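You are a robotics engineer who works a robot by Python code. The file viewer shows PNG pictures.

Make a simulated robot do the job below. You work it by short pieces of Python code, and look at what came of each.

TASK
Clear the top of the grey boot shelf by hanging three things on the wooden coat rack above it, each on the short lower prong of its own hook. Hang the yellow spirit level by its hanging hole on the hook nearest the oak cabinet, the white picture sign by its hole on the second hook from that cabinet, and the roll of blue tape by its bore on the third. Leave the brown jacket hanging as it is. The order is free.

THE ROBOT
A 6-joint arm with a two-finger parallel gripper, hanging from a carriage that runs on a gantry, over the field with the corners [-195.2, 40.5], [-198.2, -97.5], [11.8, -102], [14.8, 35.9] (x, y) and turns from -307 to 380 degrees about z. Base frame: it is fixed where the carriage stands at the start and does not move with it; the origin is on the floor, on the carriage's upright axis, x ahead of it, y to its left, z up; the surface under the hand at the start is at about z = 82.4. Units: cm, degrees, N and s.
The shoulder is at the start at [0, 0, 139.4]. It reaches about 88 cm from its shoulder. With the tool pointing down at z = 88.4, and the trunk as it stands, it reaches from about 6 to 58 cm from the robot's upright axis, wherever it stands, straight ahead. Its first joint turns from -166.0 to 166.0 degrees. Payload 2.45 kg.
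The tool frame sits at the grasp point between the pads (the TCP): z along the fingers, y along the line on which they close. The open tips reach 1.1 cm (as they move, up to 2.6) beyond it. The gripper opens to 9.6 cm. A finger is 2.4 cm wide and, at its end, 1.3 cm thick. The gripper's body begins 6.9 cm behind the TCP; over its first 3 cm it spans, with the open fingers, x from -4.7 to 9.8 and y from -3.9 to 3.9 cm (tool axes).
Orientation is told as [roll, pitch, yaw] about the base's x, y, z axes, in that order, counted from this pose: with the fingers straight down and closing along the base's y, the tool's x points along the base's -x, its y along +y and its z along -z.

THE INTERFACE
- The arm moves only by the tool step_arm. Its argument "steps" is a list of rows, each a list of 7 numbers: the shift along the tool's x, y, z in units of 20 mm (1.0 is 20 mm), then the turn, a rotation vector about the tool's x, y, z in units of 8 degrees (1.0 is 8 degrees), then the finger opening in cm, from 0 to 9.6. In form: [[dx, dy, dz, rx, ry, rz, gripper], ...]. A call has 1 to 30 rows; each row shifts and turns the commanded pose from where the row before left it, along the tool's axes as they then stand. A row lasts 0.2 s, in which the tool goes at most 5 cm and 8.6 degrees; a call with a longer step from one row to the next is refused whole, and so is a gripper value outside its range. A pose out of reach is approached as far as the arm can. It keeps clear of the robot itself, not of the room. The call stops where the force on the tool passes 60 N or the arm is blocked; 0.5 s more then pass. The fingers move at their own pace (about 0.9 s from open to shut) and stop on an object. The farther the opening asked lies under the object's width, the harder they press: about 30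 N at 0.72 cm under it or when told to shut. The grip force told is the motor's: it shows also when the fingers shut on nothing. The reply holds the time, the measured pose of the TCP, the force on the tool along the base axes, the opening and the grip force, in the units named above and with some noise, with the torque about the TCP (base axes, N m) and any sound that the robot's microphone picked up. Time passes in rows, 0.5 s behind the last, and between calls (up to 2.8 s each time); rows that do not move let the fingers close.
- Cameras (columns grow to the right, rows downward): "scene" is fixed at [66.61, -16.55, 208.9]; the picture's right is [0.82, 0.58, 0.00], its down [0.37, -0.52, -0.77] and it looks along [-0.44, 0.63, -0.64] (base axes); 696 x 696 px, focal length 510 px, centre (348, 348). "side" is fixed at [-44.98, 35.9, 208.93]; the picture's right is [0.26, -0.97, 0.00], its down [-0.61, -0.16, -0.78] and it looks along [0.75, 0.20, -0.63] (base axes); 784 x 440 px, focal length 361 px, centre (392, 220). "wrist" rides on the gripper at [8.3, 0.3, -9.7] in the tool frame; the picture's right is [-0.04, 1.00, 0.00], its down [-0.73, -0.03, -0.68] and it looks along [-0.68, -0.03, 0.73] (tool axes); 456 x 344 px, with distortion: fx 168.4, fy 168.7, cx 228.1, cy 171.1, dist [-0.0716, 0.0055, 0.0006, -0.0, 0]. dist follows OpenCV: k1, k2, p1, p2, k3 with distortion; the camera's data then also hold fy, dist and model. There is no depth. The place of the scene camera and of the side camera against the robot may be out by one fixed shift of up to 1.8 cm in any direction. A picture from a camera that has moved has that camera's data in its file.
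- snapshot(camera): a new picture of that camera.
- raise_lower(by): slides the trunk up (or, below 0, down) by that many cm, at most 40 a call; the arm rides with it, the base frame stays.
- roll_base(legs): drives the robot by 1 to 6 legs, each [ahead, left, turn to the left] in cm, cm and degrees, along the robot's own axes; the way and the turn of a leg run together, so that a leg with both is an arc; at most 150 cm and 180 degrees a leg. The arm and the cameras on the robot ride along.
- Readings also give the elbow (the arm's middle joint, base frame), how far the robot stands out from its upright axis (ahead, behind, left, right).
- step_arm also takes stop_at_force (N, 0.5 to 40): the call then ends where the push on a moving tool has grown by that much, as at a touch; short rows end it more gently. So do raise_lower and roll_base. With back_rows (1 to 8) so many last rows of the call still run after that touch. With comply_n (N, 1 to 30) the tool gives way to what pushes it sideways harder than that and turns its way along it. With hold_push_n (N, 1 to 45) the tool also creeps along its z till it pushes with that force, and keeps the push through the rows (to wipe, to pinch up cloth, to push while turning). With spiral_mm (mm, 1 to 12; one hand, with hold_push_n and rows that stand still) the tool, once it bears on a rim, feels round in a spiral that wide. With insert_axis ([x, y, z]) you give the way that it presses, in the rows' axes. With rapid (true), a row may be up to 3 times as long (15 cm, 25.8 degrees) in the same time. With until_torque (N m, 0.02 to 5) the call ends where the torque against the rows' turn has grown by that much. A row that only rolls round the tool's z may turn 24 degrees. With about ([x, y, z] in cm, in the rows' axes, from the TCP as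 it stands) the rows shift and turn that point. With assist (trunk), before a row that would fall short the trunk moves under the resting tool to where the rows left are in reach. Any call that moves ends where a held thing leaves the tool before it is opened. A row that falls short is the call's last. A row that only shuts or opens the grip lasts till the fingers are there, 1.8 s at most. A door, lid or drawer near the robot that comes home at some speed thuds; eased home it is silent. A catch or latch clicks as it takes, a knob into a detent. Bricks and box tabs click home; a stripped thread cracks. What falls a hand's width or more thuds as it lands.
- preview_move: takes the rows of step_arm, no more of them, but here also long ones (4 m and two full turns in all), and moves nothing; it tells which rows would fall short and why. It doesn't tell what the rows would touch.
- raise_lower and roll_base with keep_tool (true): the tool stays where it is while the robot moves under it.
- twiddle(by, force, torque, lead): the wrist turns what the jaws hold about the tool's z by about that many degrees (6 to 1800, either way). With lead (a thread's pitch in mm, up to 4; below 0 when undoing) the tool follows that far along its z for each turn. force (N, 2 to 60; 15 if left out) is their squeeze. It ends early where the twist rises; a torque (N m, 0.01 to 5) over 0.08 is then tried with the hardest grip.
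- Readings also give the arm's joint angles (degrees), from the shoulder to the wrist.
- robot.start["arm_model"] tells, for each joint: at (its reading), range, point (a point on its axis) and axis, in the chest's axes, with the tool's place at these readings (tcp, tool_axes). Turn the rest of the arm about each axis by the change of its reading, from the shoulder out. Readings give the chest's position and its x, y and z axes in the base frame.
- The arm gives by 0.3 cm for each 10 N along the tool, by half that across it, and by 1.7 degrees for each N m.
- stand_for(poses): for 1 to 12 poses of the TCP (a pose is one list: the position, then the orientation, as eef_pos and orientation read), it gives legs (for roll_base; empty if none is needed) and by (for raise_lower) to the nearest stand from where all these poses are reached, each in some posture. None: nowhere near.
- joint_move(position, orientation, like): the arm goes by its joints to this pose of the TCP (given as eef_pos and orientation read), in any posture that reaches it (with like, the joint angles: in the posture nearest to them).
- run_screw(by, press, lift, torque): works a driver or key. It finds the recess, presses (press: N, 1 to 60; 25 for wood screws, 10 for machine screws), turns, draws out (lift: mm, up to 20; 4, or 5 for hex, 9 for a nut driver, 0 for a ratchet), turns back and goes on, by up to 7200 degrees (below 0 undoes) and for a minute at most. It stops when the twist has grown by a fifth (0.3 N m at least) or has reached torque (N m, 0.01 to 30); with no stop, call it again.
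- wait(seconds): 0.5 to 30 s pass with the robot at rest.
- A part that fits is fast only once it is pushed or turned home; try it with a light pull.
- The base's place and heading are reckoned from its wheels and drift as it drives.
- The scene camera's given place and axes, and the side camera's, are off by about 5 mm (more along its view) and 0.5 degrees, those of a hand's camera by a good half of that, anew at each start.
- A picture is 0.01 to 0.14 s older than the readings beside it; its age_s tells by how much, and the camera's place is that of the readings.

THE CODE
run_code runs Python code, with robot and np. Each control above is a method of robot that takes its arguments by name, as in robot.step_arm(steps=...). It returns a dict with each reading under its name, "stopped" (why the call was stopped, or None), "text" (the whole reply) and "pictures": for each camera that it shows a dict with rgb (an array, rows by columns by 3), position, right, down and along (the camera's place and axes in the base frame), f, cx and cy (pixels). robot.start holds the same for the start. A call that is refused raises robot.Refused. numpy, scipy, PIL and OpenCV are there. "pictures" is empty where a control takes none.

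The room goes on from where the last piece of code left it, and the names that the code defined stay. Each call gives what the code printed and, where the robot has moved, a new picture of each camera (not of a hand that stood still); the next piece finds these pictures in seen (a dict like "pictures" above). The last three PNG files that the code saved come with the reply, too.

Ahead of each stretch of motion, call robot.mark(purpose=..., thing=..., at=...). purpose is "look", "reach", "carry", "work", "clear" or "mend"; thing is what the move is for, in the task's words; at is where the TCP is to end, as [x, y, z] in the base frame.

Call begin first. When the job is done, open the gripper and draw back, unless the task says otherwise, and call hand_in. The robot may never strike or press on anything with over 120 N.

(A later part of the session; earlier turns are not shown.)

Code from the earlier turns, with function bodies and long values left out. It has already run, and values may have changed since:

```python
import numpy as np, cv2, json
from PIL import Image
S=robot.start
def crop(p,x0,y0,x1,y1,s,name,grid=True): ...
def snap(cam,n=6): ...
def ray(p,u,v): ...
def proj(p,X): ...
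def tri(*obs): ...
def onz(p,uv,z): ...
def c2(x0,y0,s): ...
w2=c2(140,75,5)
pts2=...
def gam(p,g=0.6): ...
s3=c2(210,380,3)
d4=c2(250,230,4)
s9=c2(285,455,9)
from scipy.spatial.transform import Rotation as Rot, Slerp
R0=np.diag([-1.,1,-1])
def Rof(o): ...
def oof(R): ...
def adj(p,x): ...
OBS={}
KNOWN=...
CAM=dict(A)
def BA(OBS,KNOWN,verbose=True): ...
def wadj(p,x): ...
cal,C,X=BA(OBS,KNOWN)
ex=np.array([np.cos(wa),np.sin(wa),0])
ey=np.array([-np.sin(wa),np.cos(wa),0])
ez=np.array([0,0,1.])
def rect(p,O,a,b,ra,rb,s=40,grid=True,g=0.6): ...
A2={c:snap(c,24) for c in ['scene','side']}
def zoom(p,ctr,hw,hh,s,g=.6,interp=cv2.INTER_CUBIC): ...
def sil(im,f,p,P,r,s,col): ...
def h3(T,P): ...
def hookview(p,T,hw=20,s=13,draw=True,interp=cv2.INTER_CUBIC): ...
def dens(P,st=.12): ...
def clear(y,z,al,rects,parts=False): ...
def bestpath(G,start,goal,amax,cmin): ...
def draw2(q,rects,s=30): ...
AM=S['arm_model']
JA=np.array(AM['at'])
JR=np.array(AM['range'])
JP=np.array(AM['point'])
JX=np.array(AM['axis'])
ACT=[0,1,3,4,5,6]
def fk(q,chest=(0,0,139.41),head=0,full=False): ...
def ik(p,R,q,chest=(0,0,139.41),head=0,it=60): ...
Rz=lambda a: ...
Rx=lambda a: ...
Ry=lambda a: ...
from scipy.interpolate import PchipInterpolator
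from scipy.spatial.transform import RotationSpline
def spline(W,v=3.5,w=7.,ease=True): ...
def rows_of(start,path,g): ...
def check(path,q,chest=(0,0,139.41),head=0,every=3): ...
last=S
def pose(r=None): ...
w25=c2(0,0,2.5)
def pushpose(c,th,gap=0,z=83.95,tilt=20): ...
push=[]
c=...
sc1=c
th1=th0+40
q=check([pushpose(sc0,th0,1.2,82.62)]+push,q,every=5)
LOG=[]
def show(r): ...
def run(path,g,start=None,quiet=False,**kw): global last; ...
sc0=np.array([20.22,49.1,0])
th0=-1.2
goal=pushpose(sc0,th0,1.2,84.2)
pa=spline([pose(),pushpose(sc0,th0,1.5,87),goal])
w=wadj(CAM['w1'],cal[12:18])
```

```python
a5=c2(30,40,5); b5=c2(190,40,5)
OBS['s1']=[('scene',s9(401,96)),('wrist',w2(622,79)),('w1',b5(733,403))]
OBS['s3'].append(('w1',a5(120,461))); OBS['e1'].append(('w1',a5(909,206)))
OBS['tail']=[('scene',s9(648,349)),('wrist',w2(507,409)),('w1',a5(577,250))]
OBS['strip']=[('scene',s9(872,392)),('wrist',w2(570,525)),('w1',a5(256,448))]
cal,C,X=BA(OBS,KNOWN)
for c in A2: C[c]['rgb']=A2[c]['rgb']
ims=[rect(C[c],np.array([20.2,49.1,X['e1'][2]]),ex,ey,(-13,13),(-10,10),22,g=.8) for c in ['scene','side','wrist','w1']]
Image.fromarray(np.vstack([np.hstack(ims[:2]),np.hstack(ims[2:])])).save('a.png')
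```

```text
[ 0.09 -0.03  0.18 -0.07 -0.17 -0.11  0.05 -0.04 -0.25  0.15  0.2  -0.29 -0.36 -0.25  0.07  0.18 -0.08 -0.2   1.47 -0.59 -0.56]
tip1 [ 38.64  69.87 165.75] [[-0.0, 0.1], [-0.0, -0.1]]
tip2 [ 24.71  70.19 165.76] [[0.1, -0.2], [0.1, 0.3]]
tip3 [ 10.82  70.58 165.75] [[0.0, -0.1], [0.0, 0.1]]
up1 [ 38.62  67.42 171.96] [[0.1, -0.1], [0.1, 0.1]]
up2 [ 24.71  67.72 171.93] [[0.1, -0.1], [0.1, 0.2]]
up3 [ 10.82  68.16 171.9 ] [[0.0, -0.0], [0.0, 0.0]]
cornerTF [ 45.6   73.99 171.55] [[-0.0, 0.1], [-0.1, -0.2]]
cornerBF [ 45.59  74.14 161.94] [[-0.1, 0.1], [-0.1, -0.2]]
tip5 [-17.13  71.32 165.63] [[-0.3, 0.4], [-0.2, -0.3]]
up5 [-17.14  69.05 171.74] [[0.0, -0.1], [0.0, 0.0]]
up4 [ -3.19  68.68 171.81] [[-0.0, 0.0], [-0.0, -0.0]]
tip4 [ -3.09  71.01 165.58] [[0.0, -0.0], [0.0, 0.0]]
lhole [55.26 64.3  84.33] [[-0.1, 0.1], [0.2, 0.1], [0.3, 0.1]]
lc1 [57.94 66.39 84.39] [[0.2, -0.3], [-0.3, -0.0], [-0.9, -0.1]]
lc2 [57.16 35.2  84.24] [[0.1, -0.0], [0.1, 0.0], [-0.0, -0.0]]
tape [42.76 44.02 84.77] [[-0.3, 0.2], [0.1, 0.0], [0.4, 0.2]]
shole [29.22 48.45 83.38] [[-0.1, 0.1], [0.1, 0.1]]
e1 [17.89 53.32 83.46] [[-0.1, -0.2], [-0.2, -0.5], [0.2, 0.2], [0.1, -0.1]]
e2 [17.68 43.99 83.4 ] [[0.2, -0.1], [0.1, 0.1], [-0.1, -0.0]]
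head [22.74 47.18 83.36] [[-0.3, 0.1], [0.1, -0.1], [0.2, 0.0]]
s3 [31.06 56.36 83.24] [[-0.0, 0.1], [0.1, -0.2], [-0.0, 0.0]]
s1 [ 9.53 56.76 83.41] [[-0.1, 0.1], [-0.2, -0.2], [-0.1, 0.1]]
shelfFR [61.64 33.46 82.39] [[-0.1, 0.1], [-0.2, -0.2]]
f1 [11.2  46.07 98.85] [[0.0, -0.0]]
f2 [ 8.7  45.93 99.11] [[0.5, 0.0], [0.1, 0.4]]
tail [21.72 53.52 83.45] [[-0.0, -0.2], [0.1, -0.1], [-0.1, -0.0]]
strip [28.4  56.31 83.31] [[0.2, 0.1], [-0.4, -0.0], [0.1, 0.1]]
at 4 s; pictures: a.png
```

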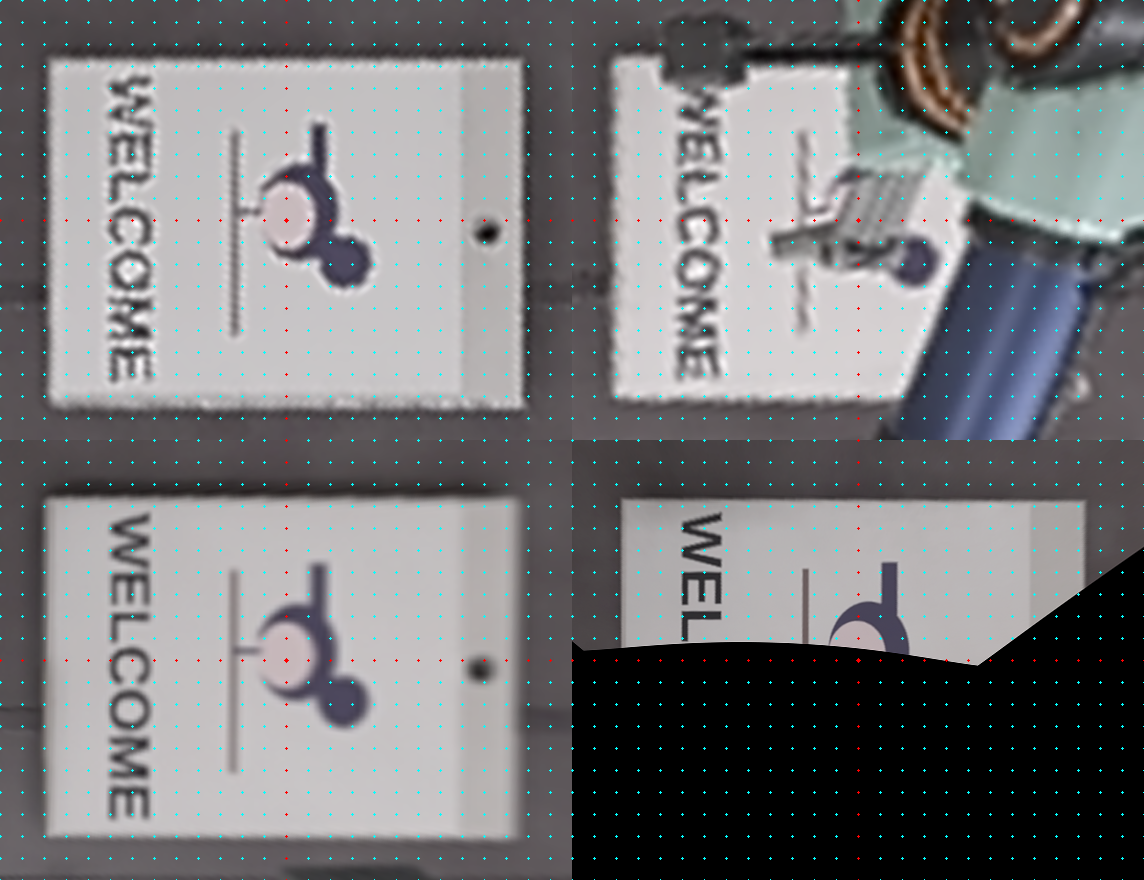

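```python
sc0=np.array([20.05,48.75,0]); th0=-1.4
push=[];c=sc0.copy()
for i in range(10):
    th=th0+4*(i+.5); c=c+.95*(Rz(th-10)@np.array([0,-1,0])); push.append(pushpose(c,th0+4*(i+1),.15,82.62))
sc1=c;th1=th0+40; print(sc1,[ (sc1+Rz(th1)@np.array([a,b,0])) for a in(-10.7,10.7) for b in(-7.7,7.7)])
d=pushpose(sc0,th0,1.0,82.62)
robot.mark(purpose='reach',thing='white picture sign',at=d[0].tolist())
run(spline([pose(),d],v=.8),9.6,stop_at_force=4)
if not last['stopped']:
    robot.mark(purpose='work',thing='white picture sign',at=push[-1][0].tolist())
    run(spline([d,pushpose(sc0,th0,.15,82.62)]+push,v=.9,w=3),9.6,stop_at_force=10)
```

```text
[21.44 39.54  0.  ] [array([17.88, 26.85,  0.  ]), array([ 8.28, 38.89,  0.  ]), array([34.61, 40.2 ,  0.  ]), array([25.  , 52.24,  0.  ])]
{'t': 5.2, 'eef_pos': [16.69, 58.38, 84.04], 'orientation': [0.0, -20.3, 88.7], 'force': [0.1, -0.3, 0.2], 'torque': [0.0, 0.03, 0.01], 'gripper_width': 9.61, 'grasp_force': 0.1, 'joint angles': [-72.0, 36.1, 0.0, 45.4, 6.5, -62.1, -18.8], 'stopped': None}
   ["joints allow a turn about the tool's z of: [190.0, -150.0]"]
{'t': 11.8, 'eef_pos': [13.32, 44.16, 84.02], 'orientation': [0.0, -20.0, 128.6], 'force': [0.2, 0.4, -0.2], 'torque': [-0.02, 0.02, 0.03], 'gripper_width': 9.61, 'grasp_force': 0.0, 'joint angles': [-64.8, 13.3, 0.0, 81.8, 18.0, -86.1, -63.6], 'stopped': None}
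   ["joints allow a turn about the tool's z of: [230.0, -100.0]"]
at 12 s; pictures: scene, wrist, side
```

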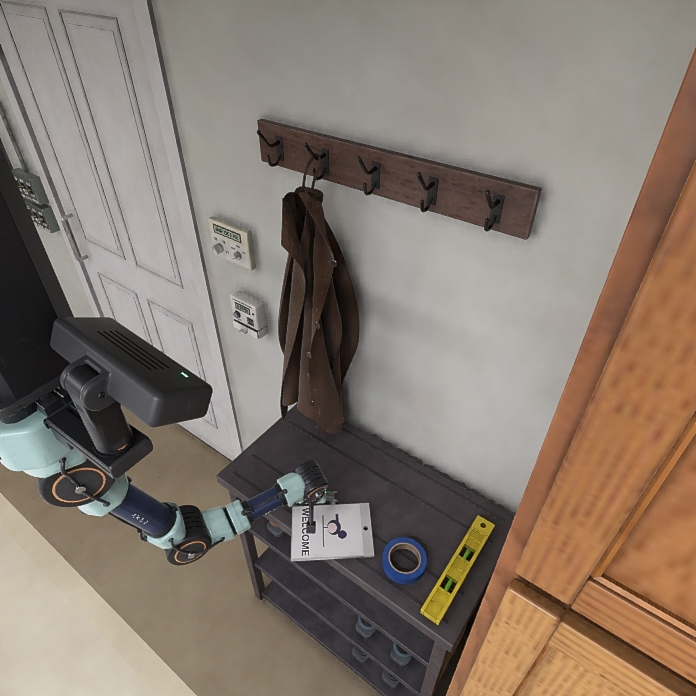

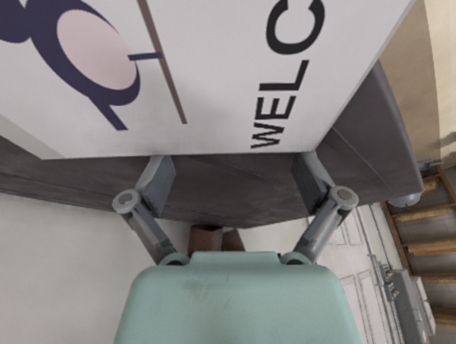

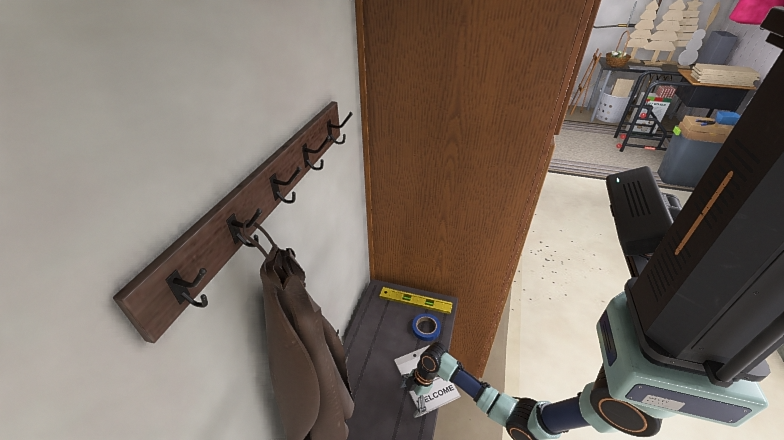

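```python
def cam(c,n=6):
    p=snap(c,n)
    if c=='scene': return adj(p,cal[0:6]+np.r_[cal[18:21],0,0,0])
    if c=='side': return adj(p,cal[6:12]+np.r_[cal[18:21],0,0,0])
    q=wadj(p,cal[12:18]); q['raw']=p; return q
B={c:cam(c) for c in ['scene','side','wrist']}
ims=[rect(B[c],sc1+[0,0,83.36],Rz(th1)[:,0],Rz(th1)[:,1],(-13,13),(-10,10),22,g=.8) for c in B]
ims.append(rect(B['scene'],np.array([20,35,82.4]),ex,ey,(-13,13),(-10,10),22,g=.6))
Image.fromarray(np.vstack([np.hstack(ims[:2]),np.hstack(ims[2:])])).save('a.png')
```

```text
at 12 s; pictures: a.png
```

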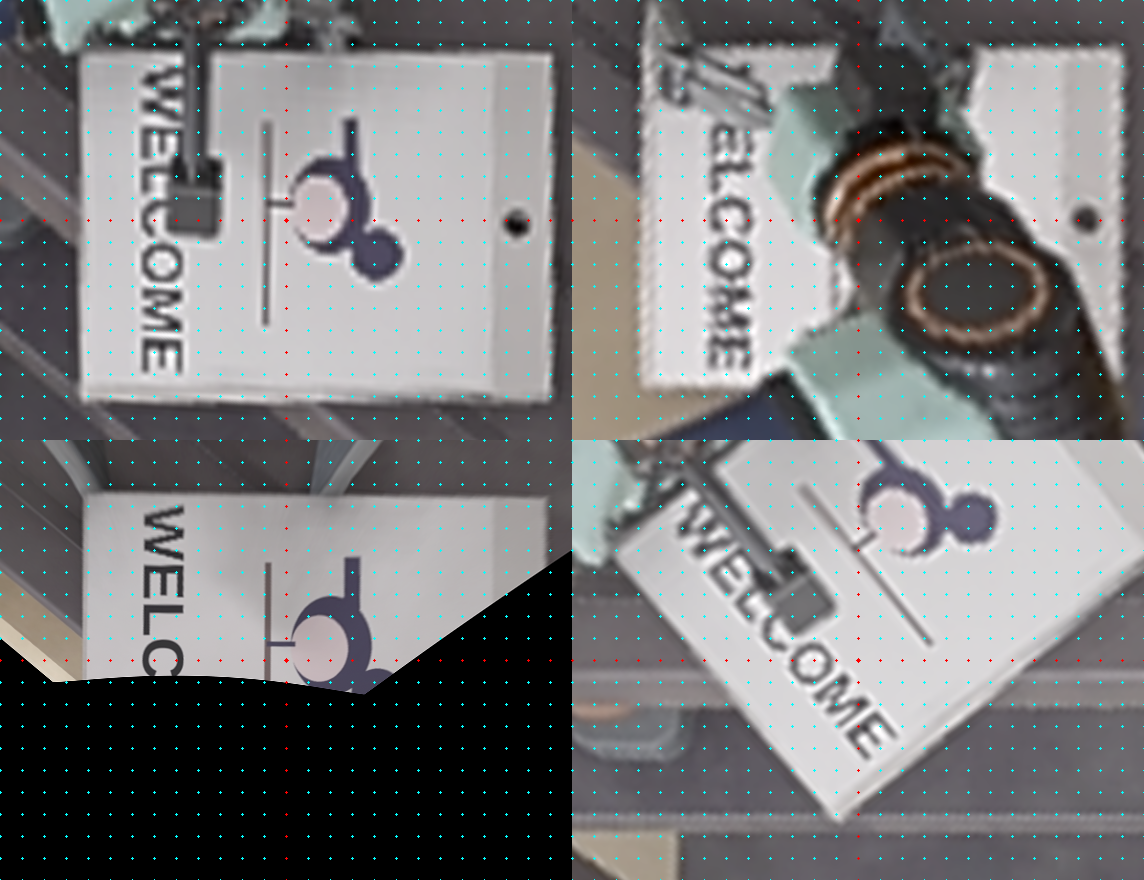

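```python
sc2_=sc1+Rz(th1)@np.array([1.3,-.1,0])+[0,0,82.88]; th2=38.45
def boxpts(x,y,z,st=1.2): return np.stack(np.meshgrid(*[np.linspace(a,b,max(2,int(abs(b-a)/st)+1)) for a,b in(x,y,z)]),-1).reshape(-1,3)
def tipz(g): return 2.6-1.5*(g/9.6)**2
def handpts(g):
    t=tipz(g); L=[boxpts((-4.7,4.7),(-4,4),(-15,-6.9)),boxpts((4.7,9.8),(-1.5,1.9),(-12.5,-8)),boxpts((-5,5),(-5,5),(-27,-15),2)]
    for s in(-1,1): L+=[boxpts((-1.2,1.2),(s*g/2,s*(g/2+1.3)),(t-4,t)),boxpts((-1.8,1.8),(s*g/2,s*(g/2+2.6)),(-6.9,t-3.3))]
    return np.vstack(L)
def sdbox(P,c,h,R=np.eye(3)):
    d=np.abs((P-c)@R)-h; return np.linalg.norm(np.maximum(d,0),axis=1)+np.minimum(d.max(1),0)
RW=Rz(-1.3)
BOX={'shelf':(np.array([26,54.5,41.2]),np.array([36.2,20.3,41.2]),RW),'wall':(np.array([24.7,86.3,130]),np.array([200,10,130]),RW),
'cab':(np.array([92,48,110]),np.array([30,32,110]),RW),'jacket':(np.array([-3,69,122]),np.array([11,8,37]),RW),'sign':(sc2_,np.array([10.7,7.7,.5]),Rz(th2)),
'hooks':(np.array([14,71.5,167.5]),np.array([26,4.5,5]),RW)}
def clr(path,g,extra=None):
    g=np.broadcast_to(g,len(path)); out={}
    for k,b in BOX.items():
        d=[sdbox(p+(handpts(gi) if extra is None else extra)@R.T,*b).min() for (p,R),gi in zip(path,g)]; out[k]=(round(float(min(d)),1),int(np.argmin(d)))
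    return out
az=th2+33
zt=Rz(az)@[1,0,0]; yt=np.array([0,0,-1.]); Rg=np.c_[np.cross(yt,zt),yt,zt]
corner=sc2_+Rz(th2)@np.array([-10.65,-7.65,0]); pg=corner+3.25*(Rz(th2+38)@np.array([1,0,0])); print(corner,pg,oof(Rg))
p0,Rc=pose(); sl=Slerp([0,1],Rot.from_matrix([Rc,Rg])); sR=lambda t:sl(t).as_matrix()
back=Rz(th2)@np.array([0,1,0])
W=[(p0,Rc),(p0+.4*back+[0,0,2.5],sR(.01)),(np.array([14,40,91.]),sR(.2)),(np.array([16,28,91.]),sR(.6)),(pg-8.5*zt+[0,0,3],sR(.88)),(pg-7*zt,Rg)]
pa=spline(W,v=3,w=6); gg=np.interp(np.arange(len(pa)),[3,len(pa)-6],[9.6,4.5])
print(clr(pa[3:],gg[3:]))
q=check(pa,np.array(last['joint angles']),every=2); q=check(spline([pa[-1],(pg,Rg)],v=1.5),q)
print(robot.preview_move(steps=rows_of(pose(),pa+[(pg,Rg)],4.5))['text'])
```

```text
[18.94 27.66 82.88] [19.7  30.82 82.88] [-90.     0.   161.45]
{'shelf': (4.4, 3), 'wall': (30.1, 0), 'cab': (37.2, 14), 'jacket': (17.3, 0), 'sign': (2.3, 14), 'hooks': (53.8, 0)}
0 [13.2 44.3 85. ] [-65.  13.  84.  18. -88. -63.] err0.00 dq2 elb [  5.  11. 106.] wr [ 18.  38. 106.]
2 [13.4 43.  89.4] [-65.   8.  98.  16. -91. -63.] err0.00 dq10 elb [  4.   8. 105.] wr [ 16.  35. 110.]
4 [14.  39.8 91. ] [-64.  -2. 111.  13. -84. -69.] err0.00 dq5 elb [  1.   2. 104.] wr [ 14.  29. 110.]
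6 [14.6 36.3 91. ] [-61. -13. 118.  12. -70. -77.] err0.00 dq7 elb [ -2.  -4. 104.] wr [ 13.  23. 109.]
8 [15.4 31.8 91. ] [-55. -24. 122.  18. -53. -91.] err0.00 dq9 elb [ -6.  -9. 106.] wr [ 11.  16. 106.]
10 [16.  27.9 91. ] [ -44.  -32.  120.   38.  -40. -120.] err0.00 dq17 elb [-11. -11. 108.] wr [ 10.  10. 103.]
12 [16.5 24.6 89.2] [ -28.  -35.  111.   74.  -41. -167.] err0.00 dq24 elb [-15.  -8. 108.] wr [10.  5. 97.]
13 [16.7 23.4 87.7] [ -19.  -34.  103.   87.  -49. -172.] err4.93 dq13 elb [-16.  -5. 108.] wr [10.  3. 94.]
14 [17.  22.8 86.1] [ -13.  -32.   95.   95.  -56. -172.] err9.86 dq9 elb [-15.  -3. 107.] wr [10.  2. 90.]
15 [17.2 23.1 84.6] [ -13.  -28.   85.  104.  -61. -172.] err14.17 dq10 elb [-13.  -3. 106.] wr [10.  2. 87.]
16 [17.4 23.8 83.5] [ -15.  -24.   77.  111.  -63. -172.] err17.21 dq8 elb [-11.  -3. 106.] wr [10.  3. 84.]
17 [17.5 24.2 82.9] [ -17.  -22.   72.  115.  -64. -172.] err18.81 dq4 elb [-10.  -3. 105.] wr [10.  3. 83.]
max dq 24
0 [17.6 24.6 82.9] [ -19.  -22.   72.  116.  -62. -172.] err18.99 dq2 elb [ -9.  -3. 105.] wr [11.  4. 83.]
1 [17.9 25.5 82.9] [ -22.  -21.   72.  119.  -60. -172.] err19.38 dq4 elb [ -9.  -4. 105.] wr [11.  4. 83.]
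2 [18.4 26.8 82.9] [ -27.  -20.   71.  123.  -56. -172.] err19.96 dq5 elb [ -8.  -4. 105.] wr [11.  6. 83.]
3 [18.8 28.2 82.9] [ -31.  -18.   70.  126.  -53. -172.] err20.54 dq4 elb [ -7.  -4. 105.] wr [12.  7. 83.]
4 [19.3 29.5 82.9] [ -35.  -17.   69.  129.  -51. -172.] err21.10 dq3 elb [ -6.  -4. 104.] wr [12.  8. 83.]
5 [19.6 30.4 82.9] [ -37.  -16.   68.  131.  -49. -172.] err21.47 dq2 elb [ -5.  -4. 104.] wr [13.  9. 83.]
6 [19.7 30.8 82.9] [ -38.  -15.   68.  132.  -49. -172.] err21.65 dq1 elb [ -5.  -4. 104.] wr [13. 10. 83.]
max dq 5
would fall short: row 14, 15, 16, 17, 18, 19 (row 14: joint 6 at its end (1 is at the shoulder); short by 1.5 cm and 4.0 degrees; another posture of the arm reaches the last pose; with assist the robot looks for a place from which the rows are in reach)
at 12 s; pictures: scene, wrist, side
```

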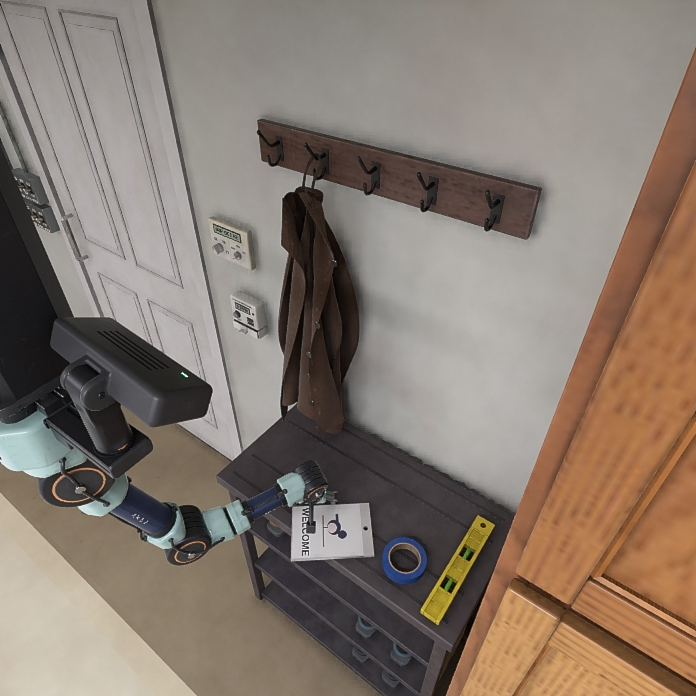

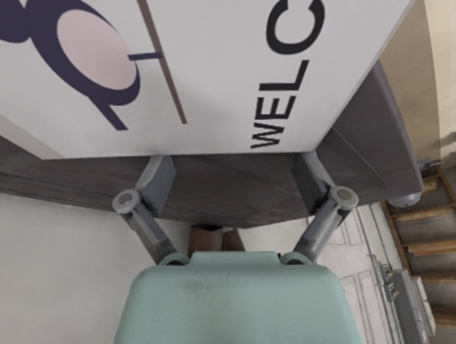

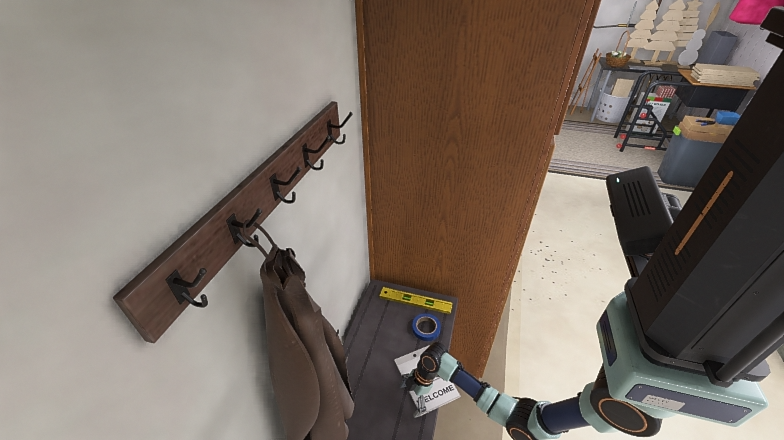

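```python
def grip(phi,sy):
    zt=Rz(th2+phi)@[1,0,0]; yt=np.array([0,0,sy*1.]); return pg.copy(),np.c_[np.cross(yt,zt),yt,zt]
# object frame for hanging: origin hole centre, columns: x lateral (to +x on the wall), y = n (back, toward wall), z = up along thing
def hangT(T,y,z,al,dx=0): return T+y*ey+z*ez+dx*ex, RW@Rx(-al)
shole=sc2_+Rz(th2)@np.array([9.1,0,0]); u=Rz(th2)[:,0]; n=np.array([0,0,-1.]); Rs=np.c_[np.cross(n,u),n,u]
def rel(a,b): return a[1].T@(b[0]-a[0]),a[1].T@b[1]
def mul(a,b): return a[0]+a[1]@b[0],a[1]@b[1]
def inv(a): return -a[1].T@a[0],a[1].T
def allik(p,R,chest):
    out=[]; w=p-22.2*R[:,2]-chest; j1=-np.degrees(np.arctan2(w[1],w[0]))
    for j5 in(-120,0,120):
        for j6 in(-60,30):
            for j7 in(-120,0,120):
                q,e=ik(p,R,[j1,30,0,70,j5,j6,j7],chest)
                if e<.05 and not any(np.abs(q-o).max()<3 for o in out): out.append(q)
    return out
for phi in(20,33):
  for sy in(-1,1):
    G=grip(phi,sy); H=rel((shole,Rs),G); print('--',phi,sy)
    print('pre',[q[ACT].round() for q in allik(G[0]-6.5*G[1][:,2],G[1],np.array([0,0,139.4]))],'grasp',[q[ACT].round() for q in allik(*G,np.array([0,0,139.4]))])
    for al in(85,45,10):
        T=mul(hangT(X['tip2'],0,0,al),H); print(al,T[0],[q[ACT].round() for q in allik(*T,np.array([13,15,139.4]))])
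```

```text
-- 20 -1
pre [array([-54., -26.,  74.,  -7.,  42., -85.])] grasp [array([-56., -18.,  69.,  -4.,  38., -87.])]
85 [ 29.97  52.94 164.27] [array([-35.,  73., 124.,  73., -90., -75.])]
45 [ 30.09  57.91 153.61] [array([-49.,  34., 125., -93.,  43.,  42.]), array([ -49.,   34.,  125.,   87.,  -43., -138.])]
10 [ 30.29  67.08 148.84] [array([-63.,  42.,  79., 154., -61., 131.])]
-- 20 1
pre [array([-54., -26.,  74.,  -7.,  42.,  95.])] grasp [array([-56., -18.,  69.,  -4.,  38.,  93.])]
85 [ 29.97  52.94 164.27] [array([-35.,  73., 124.,  73., -90., 105.])]
45 [ 30.09  57.91 153.61] [array([-49.,  34., 125.,  87., -43.,  42.]), array([ -49.,   34.,  125.,  -93.,   43., -138.])]
10 [ 30.29  67.08 148.84] [array([-63.,  42.,  79., 154., -61., -49.])]
-- 33 -1
pre [array([-19., -22.,  72., 116., -62., 133.])] grasp [array([-38., -15.,  68., -48.,  49., -54.]), array([-38., -15.,  68., 132., -49., 126.])]
85 [ 29.97  52.94 164.27] [array([-34.,  72., 115.,  87., -86., -85.])]
45 [ 30.09  57.91 153.61] [array([ -46.,   39.,  116.,  103.,  -56., -149.])]
10 [ 30.29  67.08 148.84] [array([-59.,  48.,  73., 145., -73., 137.])]
-- 33 1
pre [array([-19., -22.,  72., 116., -62., -47.])] grasp [array([-38., -15.,  68., -47.,  49., 126.]), array([-38., -15.,  68., 133., -49., -54.])]
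85 [ 29.97  52.94 164.27] [array([-34.,  72., 115.,  87., -86.,  95.])]
45 [ 30.09  57.91 153.61] [array([-46.,  39., 116., 103., -56.,  31.])]
10 [ 30.29  67.08 148.84] [array([-59.,  48.,  73., 145., -73., -43.])]
at 12 s; pictures: none, as the robot has not moved
```

```python
def jpath(Q,chest,head=0,v=3.5,w=7.,jv=9.,ease=True):
    Q=np.array(Q,float); t=np.r_[0,np.cumsum(np.abs(np.diff(Q,axis=0)).max(1)+1e-3)]; f=PchipInterpolator(t,Q)
    tt=np.linspace(0,t[-1],200); F=[fk(q,chest,head) for q in f(tt)]; P=np.array([a[0] for a in F]); Rs=Rot.from_matrix([a[1] for a in F])
    c=np.max([np.linalg.norm(np.diff(P,axis=0),axis=1)/v,np.degrees((Rs[1:]*Rs[:-1].inv()).magnitude())/w,np.abs(np.diff(f(tt),axis=0)).max(1)/jv],0)
    L=np.r_[0,np.cumsum(c+1e-9)]; n=max(1,int(np.ceil(L[-1])))
    while True:
        sp=np.minimum(1,np.minimum(np.arange(1,n+1),np.arange(n,0,-1))/3) if ease else np.ones(n)
        if sp.sum()>=L[-1]: break
        n+=1
    return [fk(q,chest,head) for q in f(np.interp(np.cumsum(sp)/sp.sum()*L[-1],L,tt))]
def st(): return np.array(last['joint angles']),np.array(last['chest position']),last['robot x, y, heading'][2]
pg,Rg=grip(33,1); zt=Rg[:,2]
q0,ch,hd=st(); print(ch,fk(q0,ch)[0],pose()[0])
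q0,_=ik(*pose(),q0,ch)
q1,_=ik(p0+.5*back+[0,0,2.5],Rc,q0,ch)
q4,_=ik(pg-7*zt,Rg,[-19,-22,0,72,116,-62,-47],ch)
q2=q1+(q4-q1)*.45; q2[3]=107; q2[1]=-9
pa=jpath([q0,q1,q2,q4],ch); gg=np.interp(np.arange(len(pa)),[2,9],[9.6,4.5])
print(clr(pa[3:],gg[3:])); print([round(float((p+handpts(g)@R.T)[:,2].min()),1) for (p,R),g in zip(pa,gg)])
q=check(pa,q0,ch,every=2)
print(robot.preview_move(steps=rows_of(pose(),pa+[(pg,Rg)],4.5))['text'])
```

```text
[  0.01  -0.03 139.41] [13.28 44.2  84.05] [13.32 44.16 84.02]
{'shelf': (4.6, 16), 'wall': (28.1, 0), 'cab': (32.7, 8), 'jacket': (15.4, 0), 'sign': (-0.1, 17), 'hooks': (55.0, 0)}
[83.7, 85.8, 87.8, 88.7, 89.1, 89.4, 89.9, 89.8, 89.7, 89.6, 89.4, 89.0, 88.6, 88.1, 87.5, 86.9, 86.1, 84.7, 83.0, 81.5, 80.1, 78.9, 78.2, 77.9]
0 [13.1 44.3 85.2] [-65.  14.  84.  18. -88. -63.] err0.00 dq2 elb [  5.  11. 106.] wr [ 18.  38. 106.]
2 [13.4 45.  89.6] [-63.  11.  93.  22. -89. -59.] err0.00 dq6 elb [  5.   9. 105.] wr [ 18.  36. 109.]
4 [12.7 42.7 91.2] [-57.   4. 100.  34. -86. -58.] err0.00 dq6 elb [  3.   5. 104.] wr [ 20.  31. 108.]
6 [12.  40.2 92.6] [-51.  -2. 105.  46. -82. -56.] err0.00 dq6 elb [  1.   2. 104.] wr [ 21.  26. 107.]
8 [11.7 38.2 94.3] [-46.  -8. 107.  58. -79. -55.] err0.00 dq6 elb [ -1.  -1. 104.] wr [ 21.  21. 105.]
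10 [12.4 36.7 95.6] [-40. -11. 106.  68. -76. -54.] err0.00 dq5 elb [ -3.  -2. 104.] wr [ 21.  18. 103.]
12 [13.4 35.1 95.6] [-36. -14. 104.  78. -74. -52.] err0.00 dq5 elb [ -4.  -3. 104.] wr [ 20.  15. 100.]
14 [14.6 33.4 94.6] [-31. -17.  99.  86. -71. -51.] err0.00 dq4 elb [ -6.  -4. 104.] wr [20. 12. 97.]
16 [15.8 31.4 92.7] [-27. -19.  94.  94. -69. -49.] err0.00 dq4 elb [ -7.  -4. 105.] wr [18.  9. 93.]
18 [16.8 29.2 90. ] [-24. -20.  87. 102. -67. -48.] err0.00 dq4 elb [ -8.  -4. 105.] wr [16.  7. 90.]
20 [17.5 26.8 86.7] [-20. -21.  80. 108. -65. -47.] err0.00 dq4 elb [ -9.  -3. 105.] wr [14.  5. 86.]
22 [17.5 24.6 83.5] [-18. -22.  73. 114. -64. -46.] err0.00 dq3 elb [ -9.  -3. 105.] wr [11.  3. 83.]
23 [17.5 24.2 82.9] [-17. -22.  72. 115. -64. -46.] err0.00 dq1 elb [-10.  -3. 105.] wr [10.  3. 83.]
max dq 6
every row is in reach
at 12 s; pictures: scene, wrist, side
```

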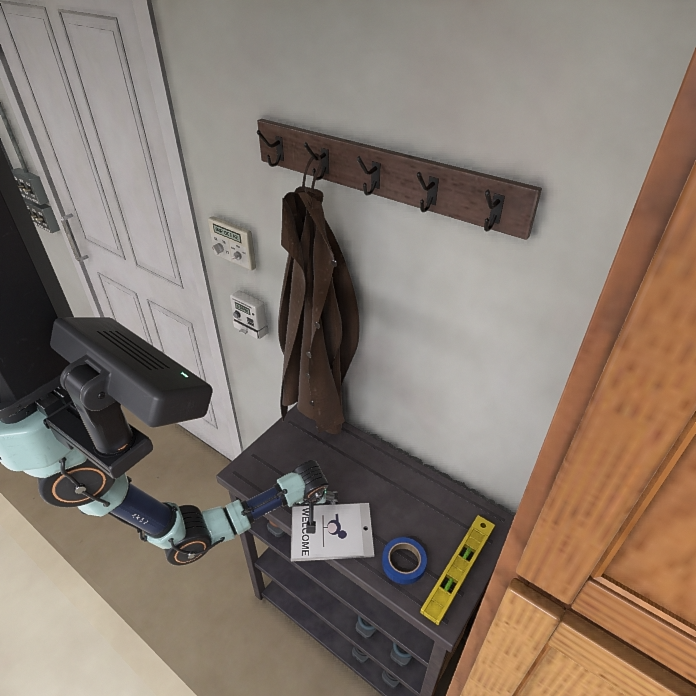

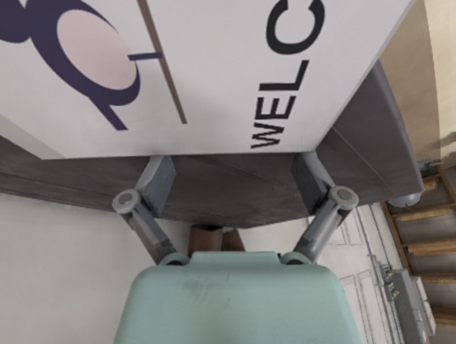

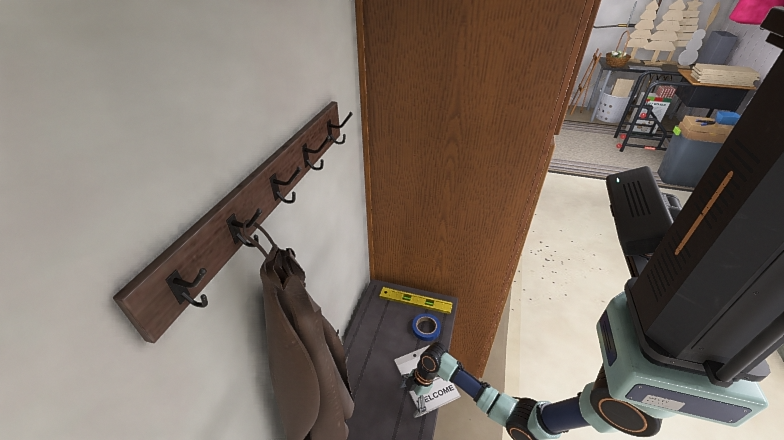

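```python
q4,_=ik(pg-7.5*zt,Rg,q4,ch)
q3,e=ik(np.array([16.8,24.5,89.5]),pa[19][1],q4,ch); print(q3,e)
q2=q1+(q3-q1)*.5; q2[3]=106; q2[1]=-11
pa=jpath([q0,q1,q2,q3,q4],ch); gg=np.interp(np.arange(len(pa)),[2,9],[9.6,4.0])
cl=clr(pa[3:],gg[3:]); print(cl,len(pa))
pv=robot.preview_move(steps=rows_of(pose(),pa+[(pg,Rg)],4.0))['text']; print(pv)
if cl['sign'][0]>1.4 and pv.startswith('every'):
    robot.mark(purpose='reach',thing='white picture sign',at=pg.tolist())
    run(pa,gg); print(pa[-1][0],oof(Rg))
    B={c:cam(c) for c in ['scene','side','wrist']}
    crop(gam(B['wrist']),130,0,330,280,4,'a.png')
```

```text
[ -9.74 -23.82   0.    87.79  98.32 -76.72 -43.99] 0.0014809132729787827
{'shelf': (4.8, 2), 'wall': (29.6, 0), 'cab': (32.0, 7), 'jacket': (17.2, 0), 'sign': (1.5, 18), 'hooks': (56.1, 0)} 24
every row is in reach
{'t': 17.1, 'eef_pos': [17.31, 23.73, 82.78], 'orientation': [90.2, -0.2, -18.3], 'force': [0.2, 0.4, 0.2], 'torque': [-0.02, -0.01, 0.01], 'gripper_width': 3.98, 'grasp_force': 0.0, 'joint angles': [-14.4, -22.4, 0.0, 71.9, 113.0, -65.9, -45.8], 'stopped': None}
   ["joints allow a turn about the tool's z of: [210.0, -120.0]"]
[17.31 23.71 82.88] [ 90.     0.   -18.55]
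at 17 s; pictures: scene, wrist, side, a.png
```

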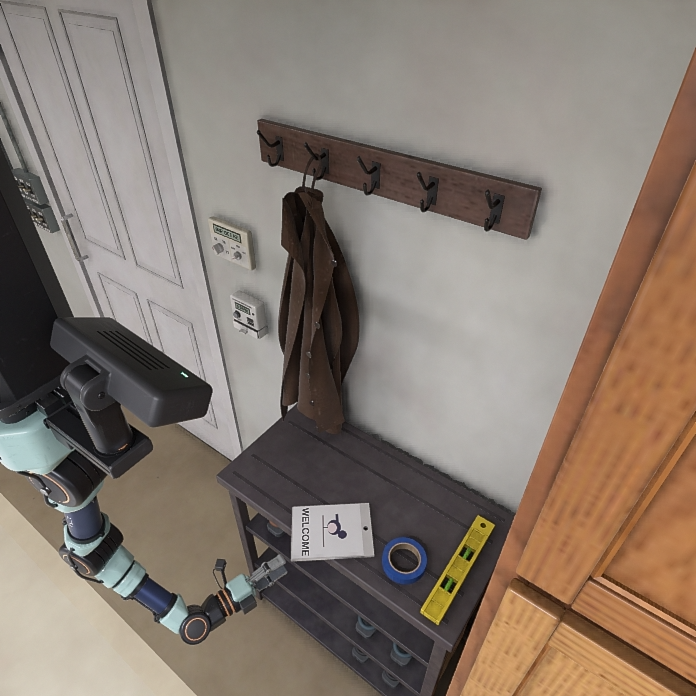

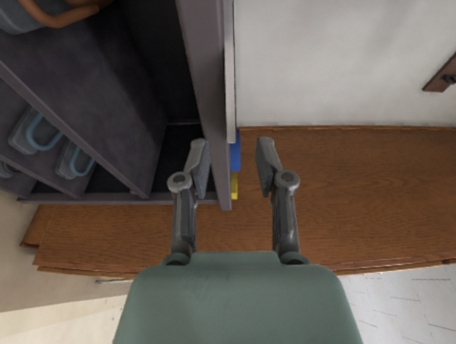

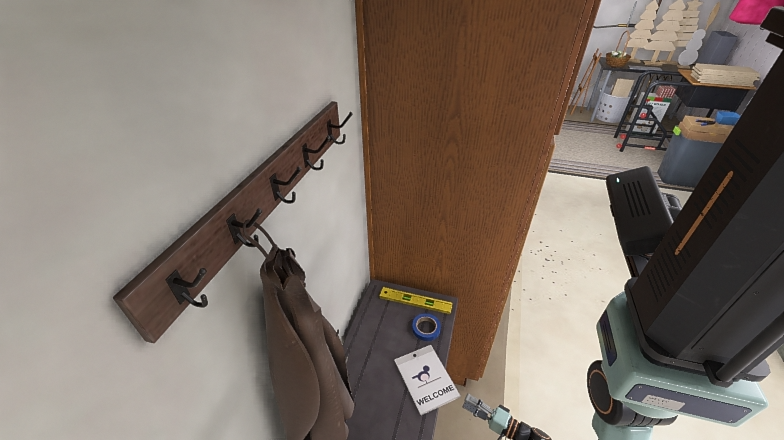

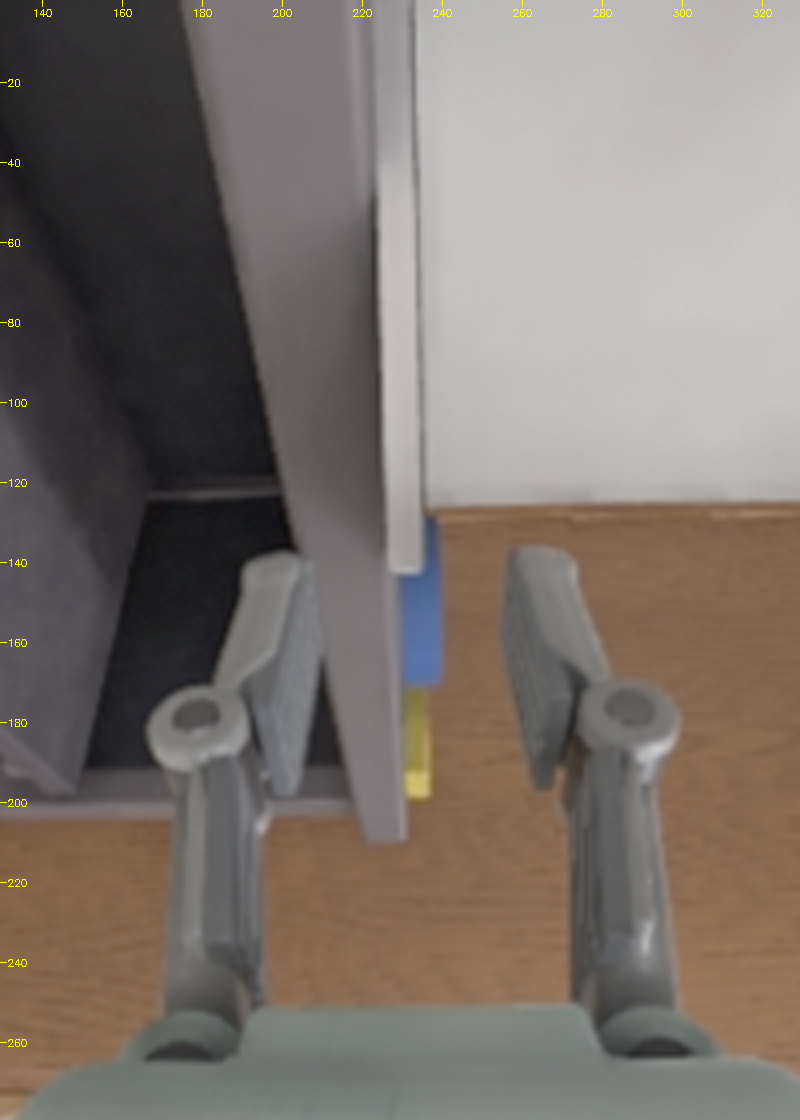

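```python
CAM['w2']=B['wrist']['raw']; w=B['wrist']; a4=c2(130,0,4)
def atxy(p,uv,xy):
    o,d=ray(p,*uv); return o+d*np.linalg.norm(np.array(xy)-o[:2])/np.linalg.norm(d[:2])
print('cam',w['position'])
print('sign corner',atxy(w,a4(388,572),corner[:2]),atxy(w,a4(423,572),corner[:2]))
print('tape',atxy(w,a4(402,640),(38,41)),atxy(w,a4(441,640),(38,41)))
print('level',atxy(w,a4(405,772),(52,35.3)),atxy(w,a4(430,772),(52,35.3)))
print('shelf',atxy(w,a4(408,840),(61.6,33.5)))
pp,RR=pose()
for q in [(1.2,-2,2.3),(1.2,2,2.3),(-1.2,-2,2.3),(-1.2,2,2.3),(0,0,4.2)]: print(q,(proj(w,pp+RR@np.array(q))[0]-[130,0]+.5)*4,(proj(w['raw'],pp+RR@np.array(q))[0]-[130,0]+.5)*4)
ims=[rect(B[c],sc2_+[0,0,.48],Rz(th2)[:,0],Rz(th2)[:,1],(-13,13),(-10,10),22,g=.8) for c in ['scene','side']]
Image.fromarray(np.hstack(ims)).save('a.png')
crop(gam(w),190,120,280,215,10,'b.png')
B0=B
```

```text
cam [ 6.23 17.34 82.74]
sign corner [19.   27.59 82.3 ] [19.01 27.57 83.14]
tape [39.44 38.93 82.37] [39.48 38.87 84.66]
level [51.87 35.64 82.24] [51.88 35.59 84.05]
shelf [61.62 33.45 82.26]
(1.2, -2, 2.3) [310.19 559.73] [292.03 546.34]
(1.2, 2, 2.3) [506.46 553.31] [487.11 539.09]
(-1.2, -2, 2.3) [323.03 650.34] [306.83 637.62]
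(-1.2, 2, 2.3) [498.98 645.14] [481.82 631.75]
(0, 0, 4.2) [408.21 557.29] [391.81 545.07]
at 17 s; pictures: a.png, b.png
```

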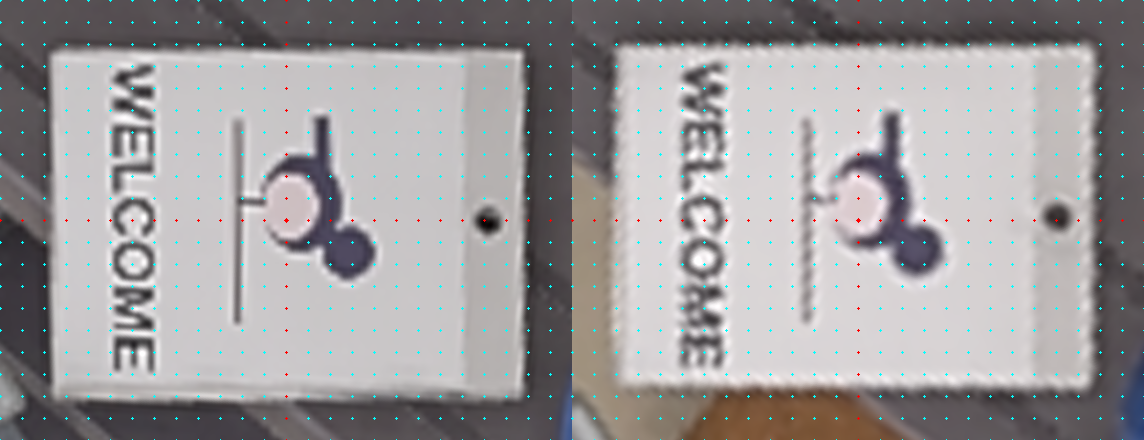

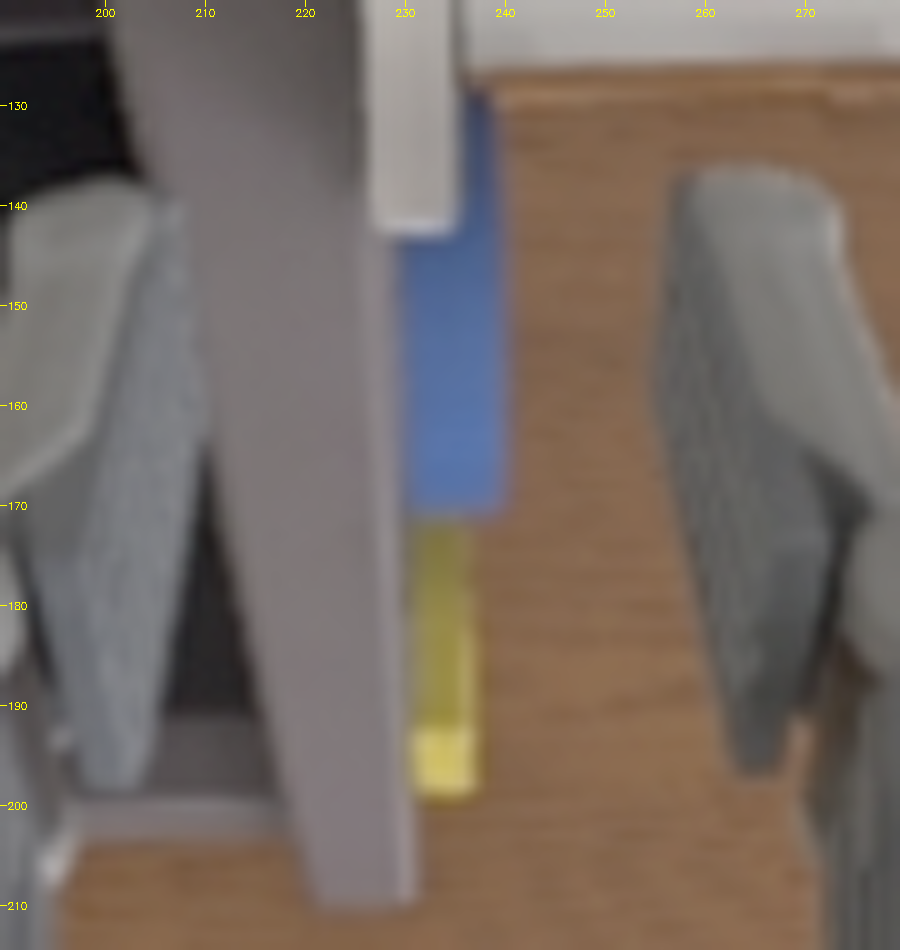

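```python
pg=pg.copy(); pg[2]=82.8
pa=spline([pose(),(pg,Rg)],v=2)
run(pa,np.interp(np.arange(len(pa)),[1,len(pa)-1],[4,2.6]))
run([(pg,Rg)],0,start=(pg,Rg))
Gs=pose(); Bg={c:cam(c) for c in ['scene','side','wrist']}
if not last['stopped'] and .3<last['gripper_width']<1.2:
    robot.mark(purpose='carry',thing='white picture sign',at=[30,53,166])
    run(spline([pose(),(pg+[0,0,6],Rg)],v=2),0)
```

```text
{'t': 18.7, 'eef_pos': [19.59, 30.83, 82.92], 'orientation': [89.8, 0.2, -18.7], 'force': [-0.4, 0.6, 0.9], 'torque': [-0.01, -0.02, -0.02], 'gripper_width': 2.58, 'grasp_force': 0.0, 'joint angles': [-38.4, -15.7, 0.0, 68.5, 133.1, -47.9, -54.4], 'stopped': None}
   ["joints allow a turn about the tool's z of: [220.0, -110.0]"]
{'t': 19.5, 'eef_pos': [19.59, 30.87, 82.88], 'orientation': [89.9, 0.2, -18.8], 'force': [0.3, 0.3, -0.6], 'torque': [-0.03, -0.01, -0.05], 'gripper_width': 0.8, 'grasp_force': 29.9, 'joint angles': [-38.2, -15.8, 0.0, 68.5, 132.9, -48.0, -54.2], 'stopped': None}
   ['mean force: [0.11, -0.4, 0.04]', "joints allow a turn about the tool's z of: [220.0, -110.0]"]
{'t': 21.0, 'eef_pos': [19.66, 30.75, 88.88], 'orientation': [89.7, 0.1, -18.8], 'force': [-0.2, 0.6, -2.0], 'torque': [-0.12, 0.03, -0.01], 'gripper_width': 0.8, 'grasp_force': 29.9, 'joint angles': [-38.1, -22.4, 0.0, 87.4, 122.4, -40.4, -40.0], 'stopped': None}
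   ["joints allow a turn about the tool's z of: [210.0, -130.0]"]
at 21 s; pictures: scene, wrist, side
```

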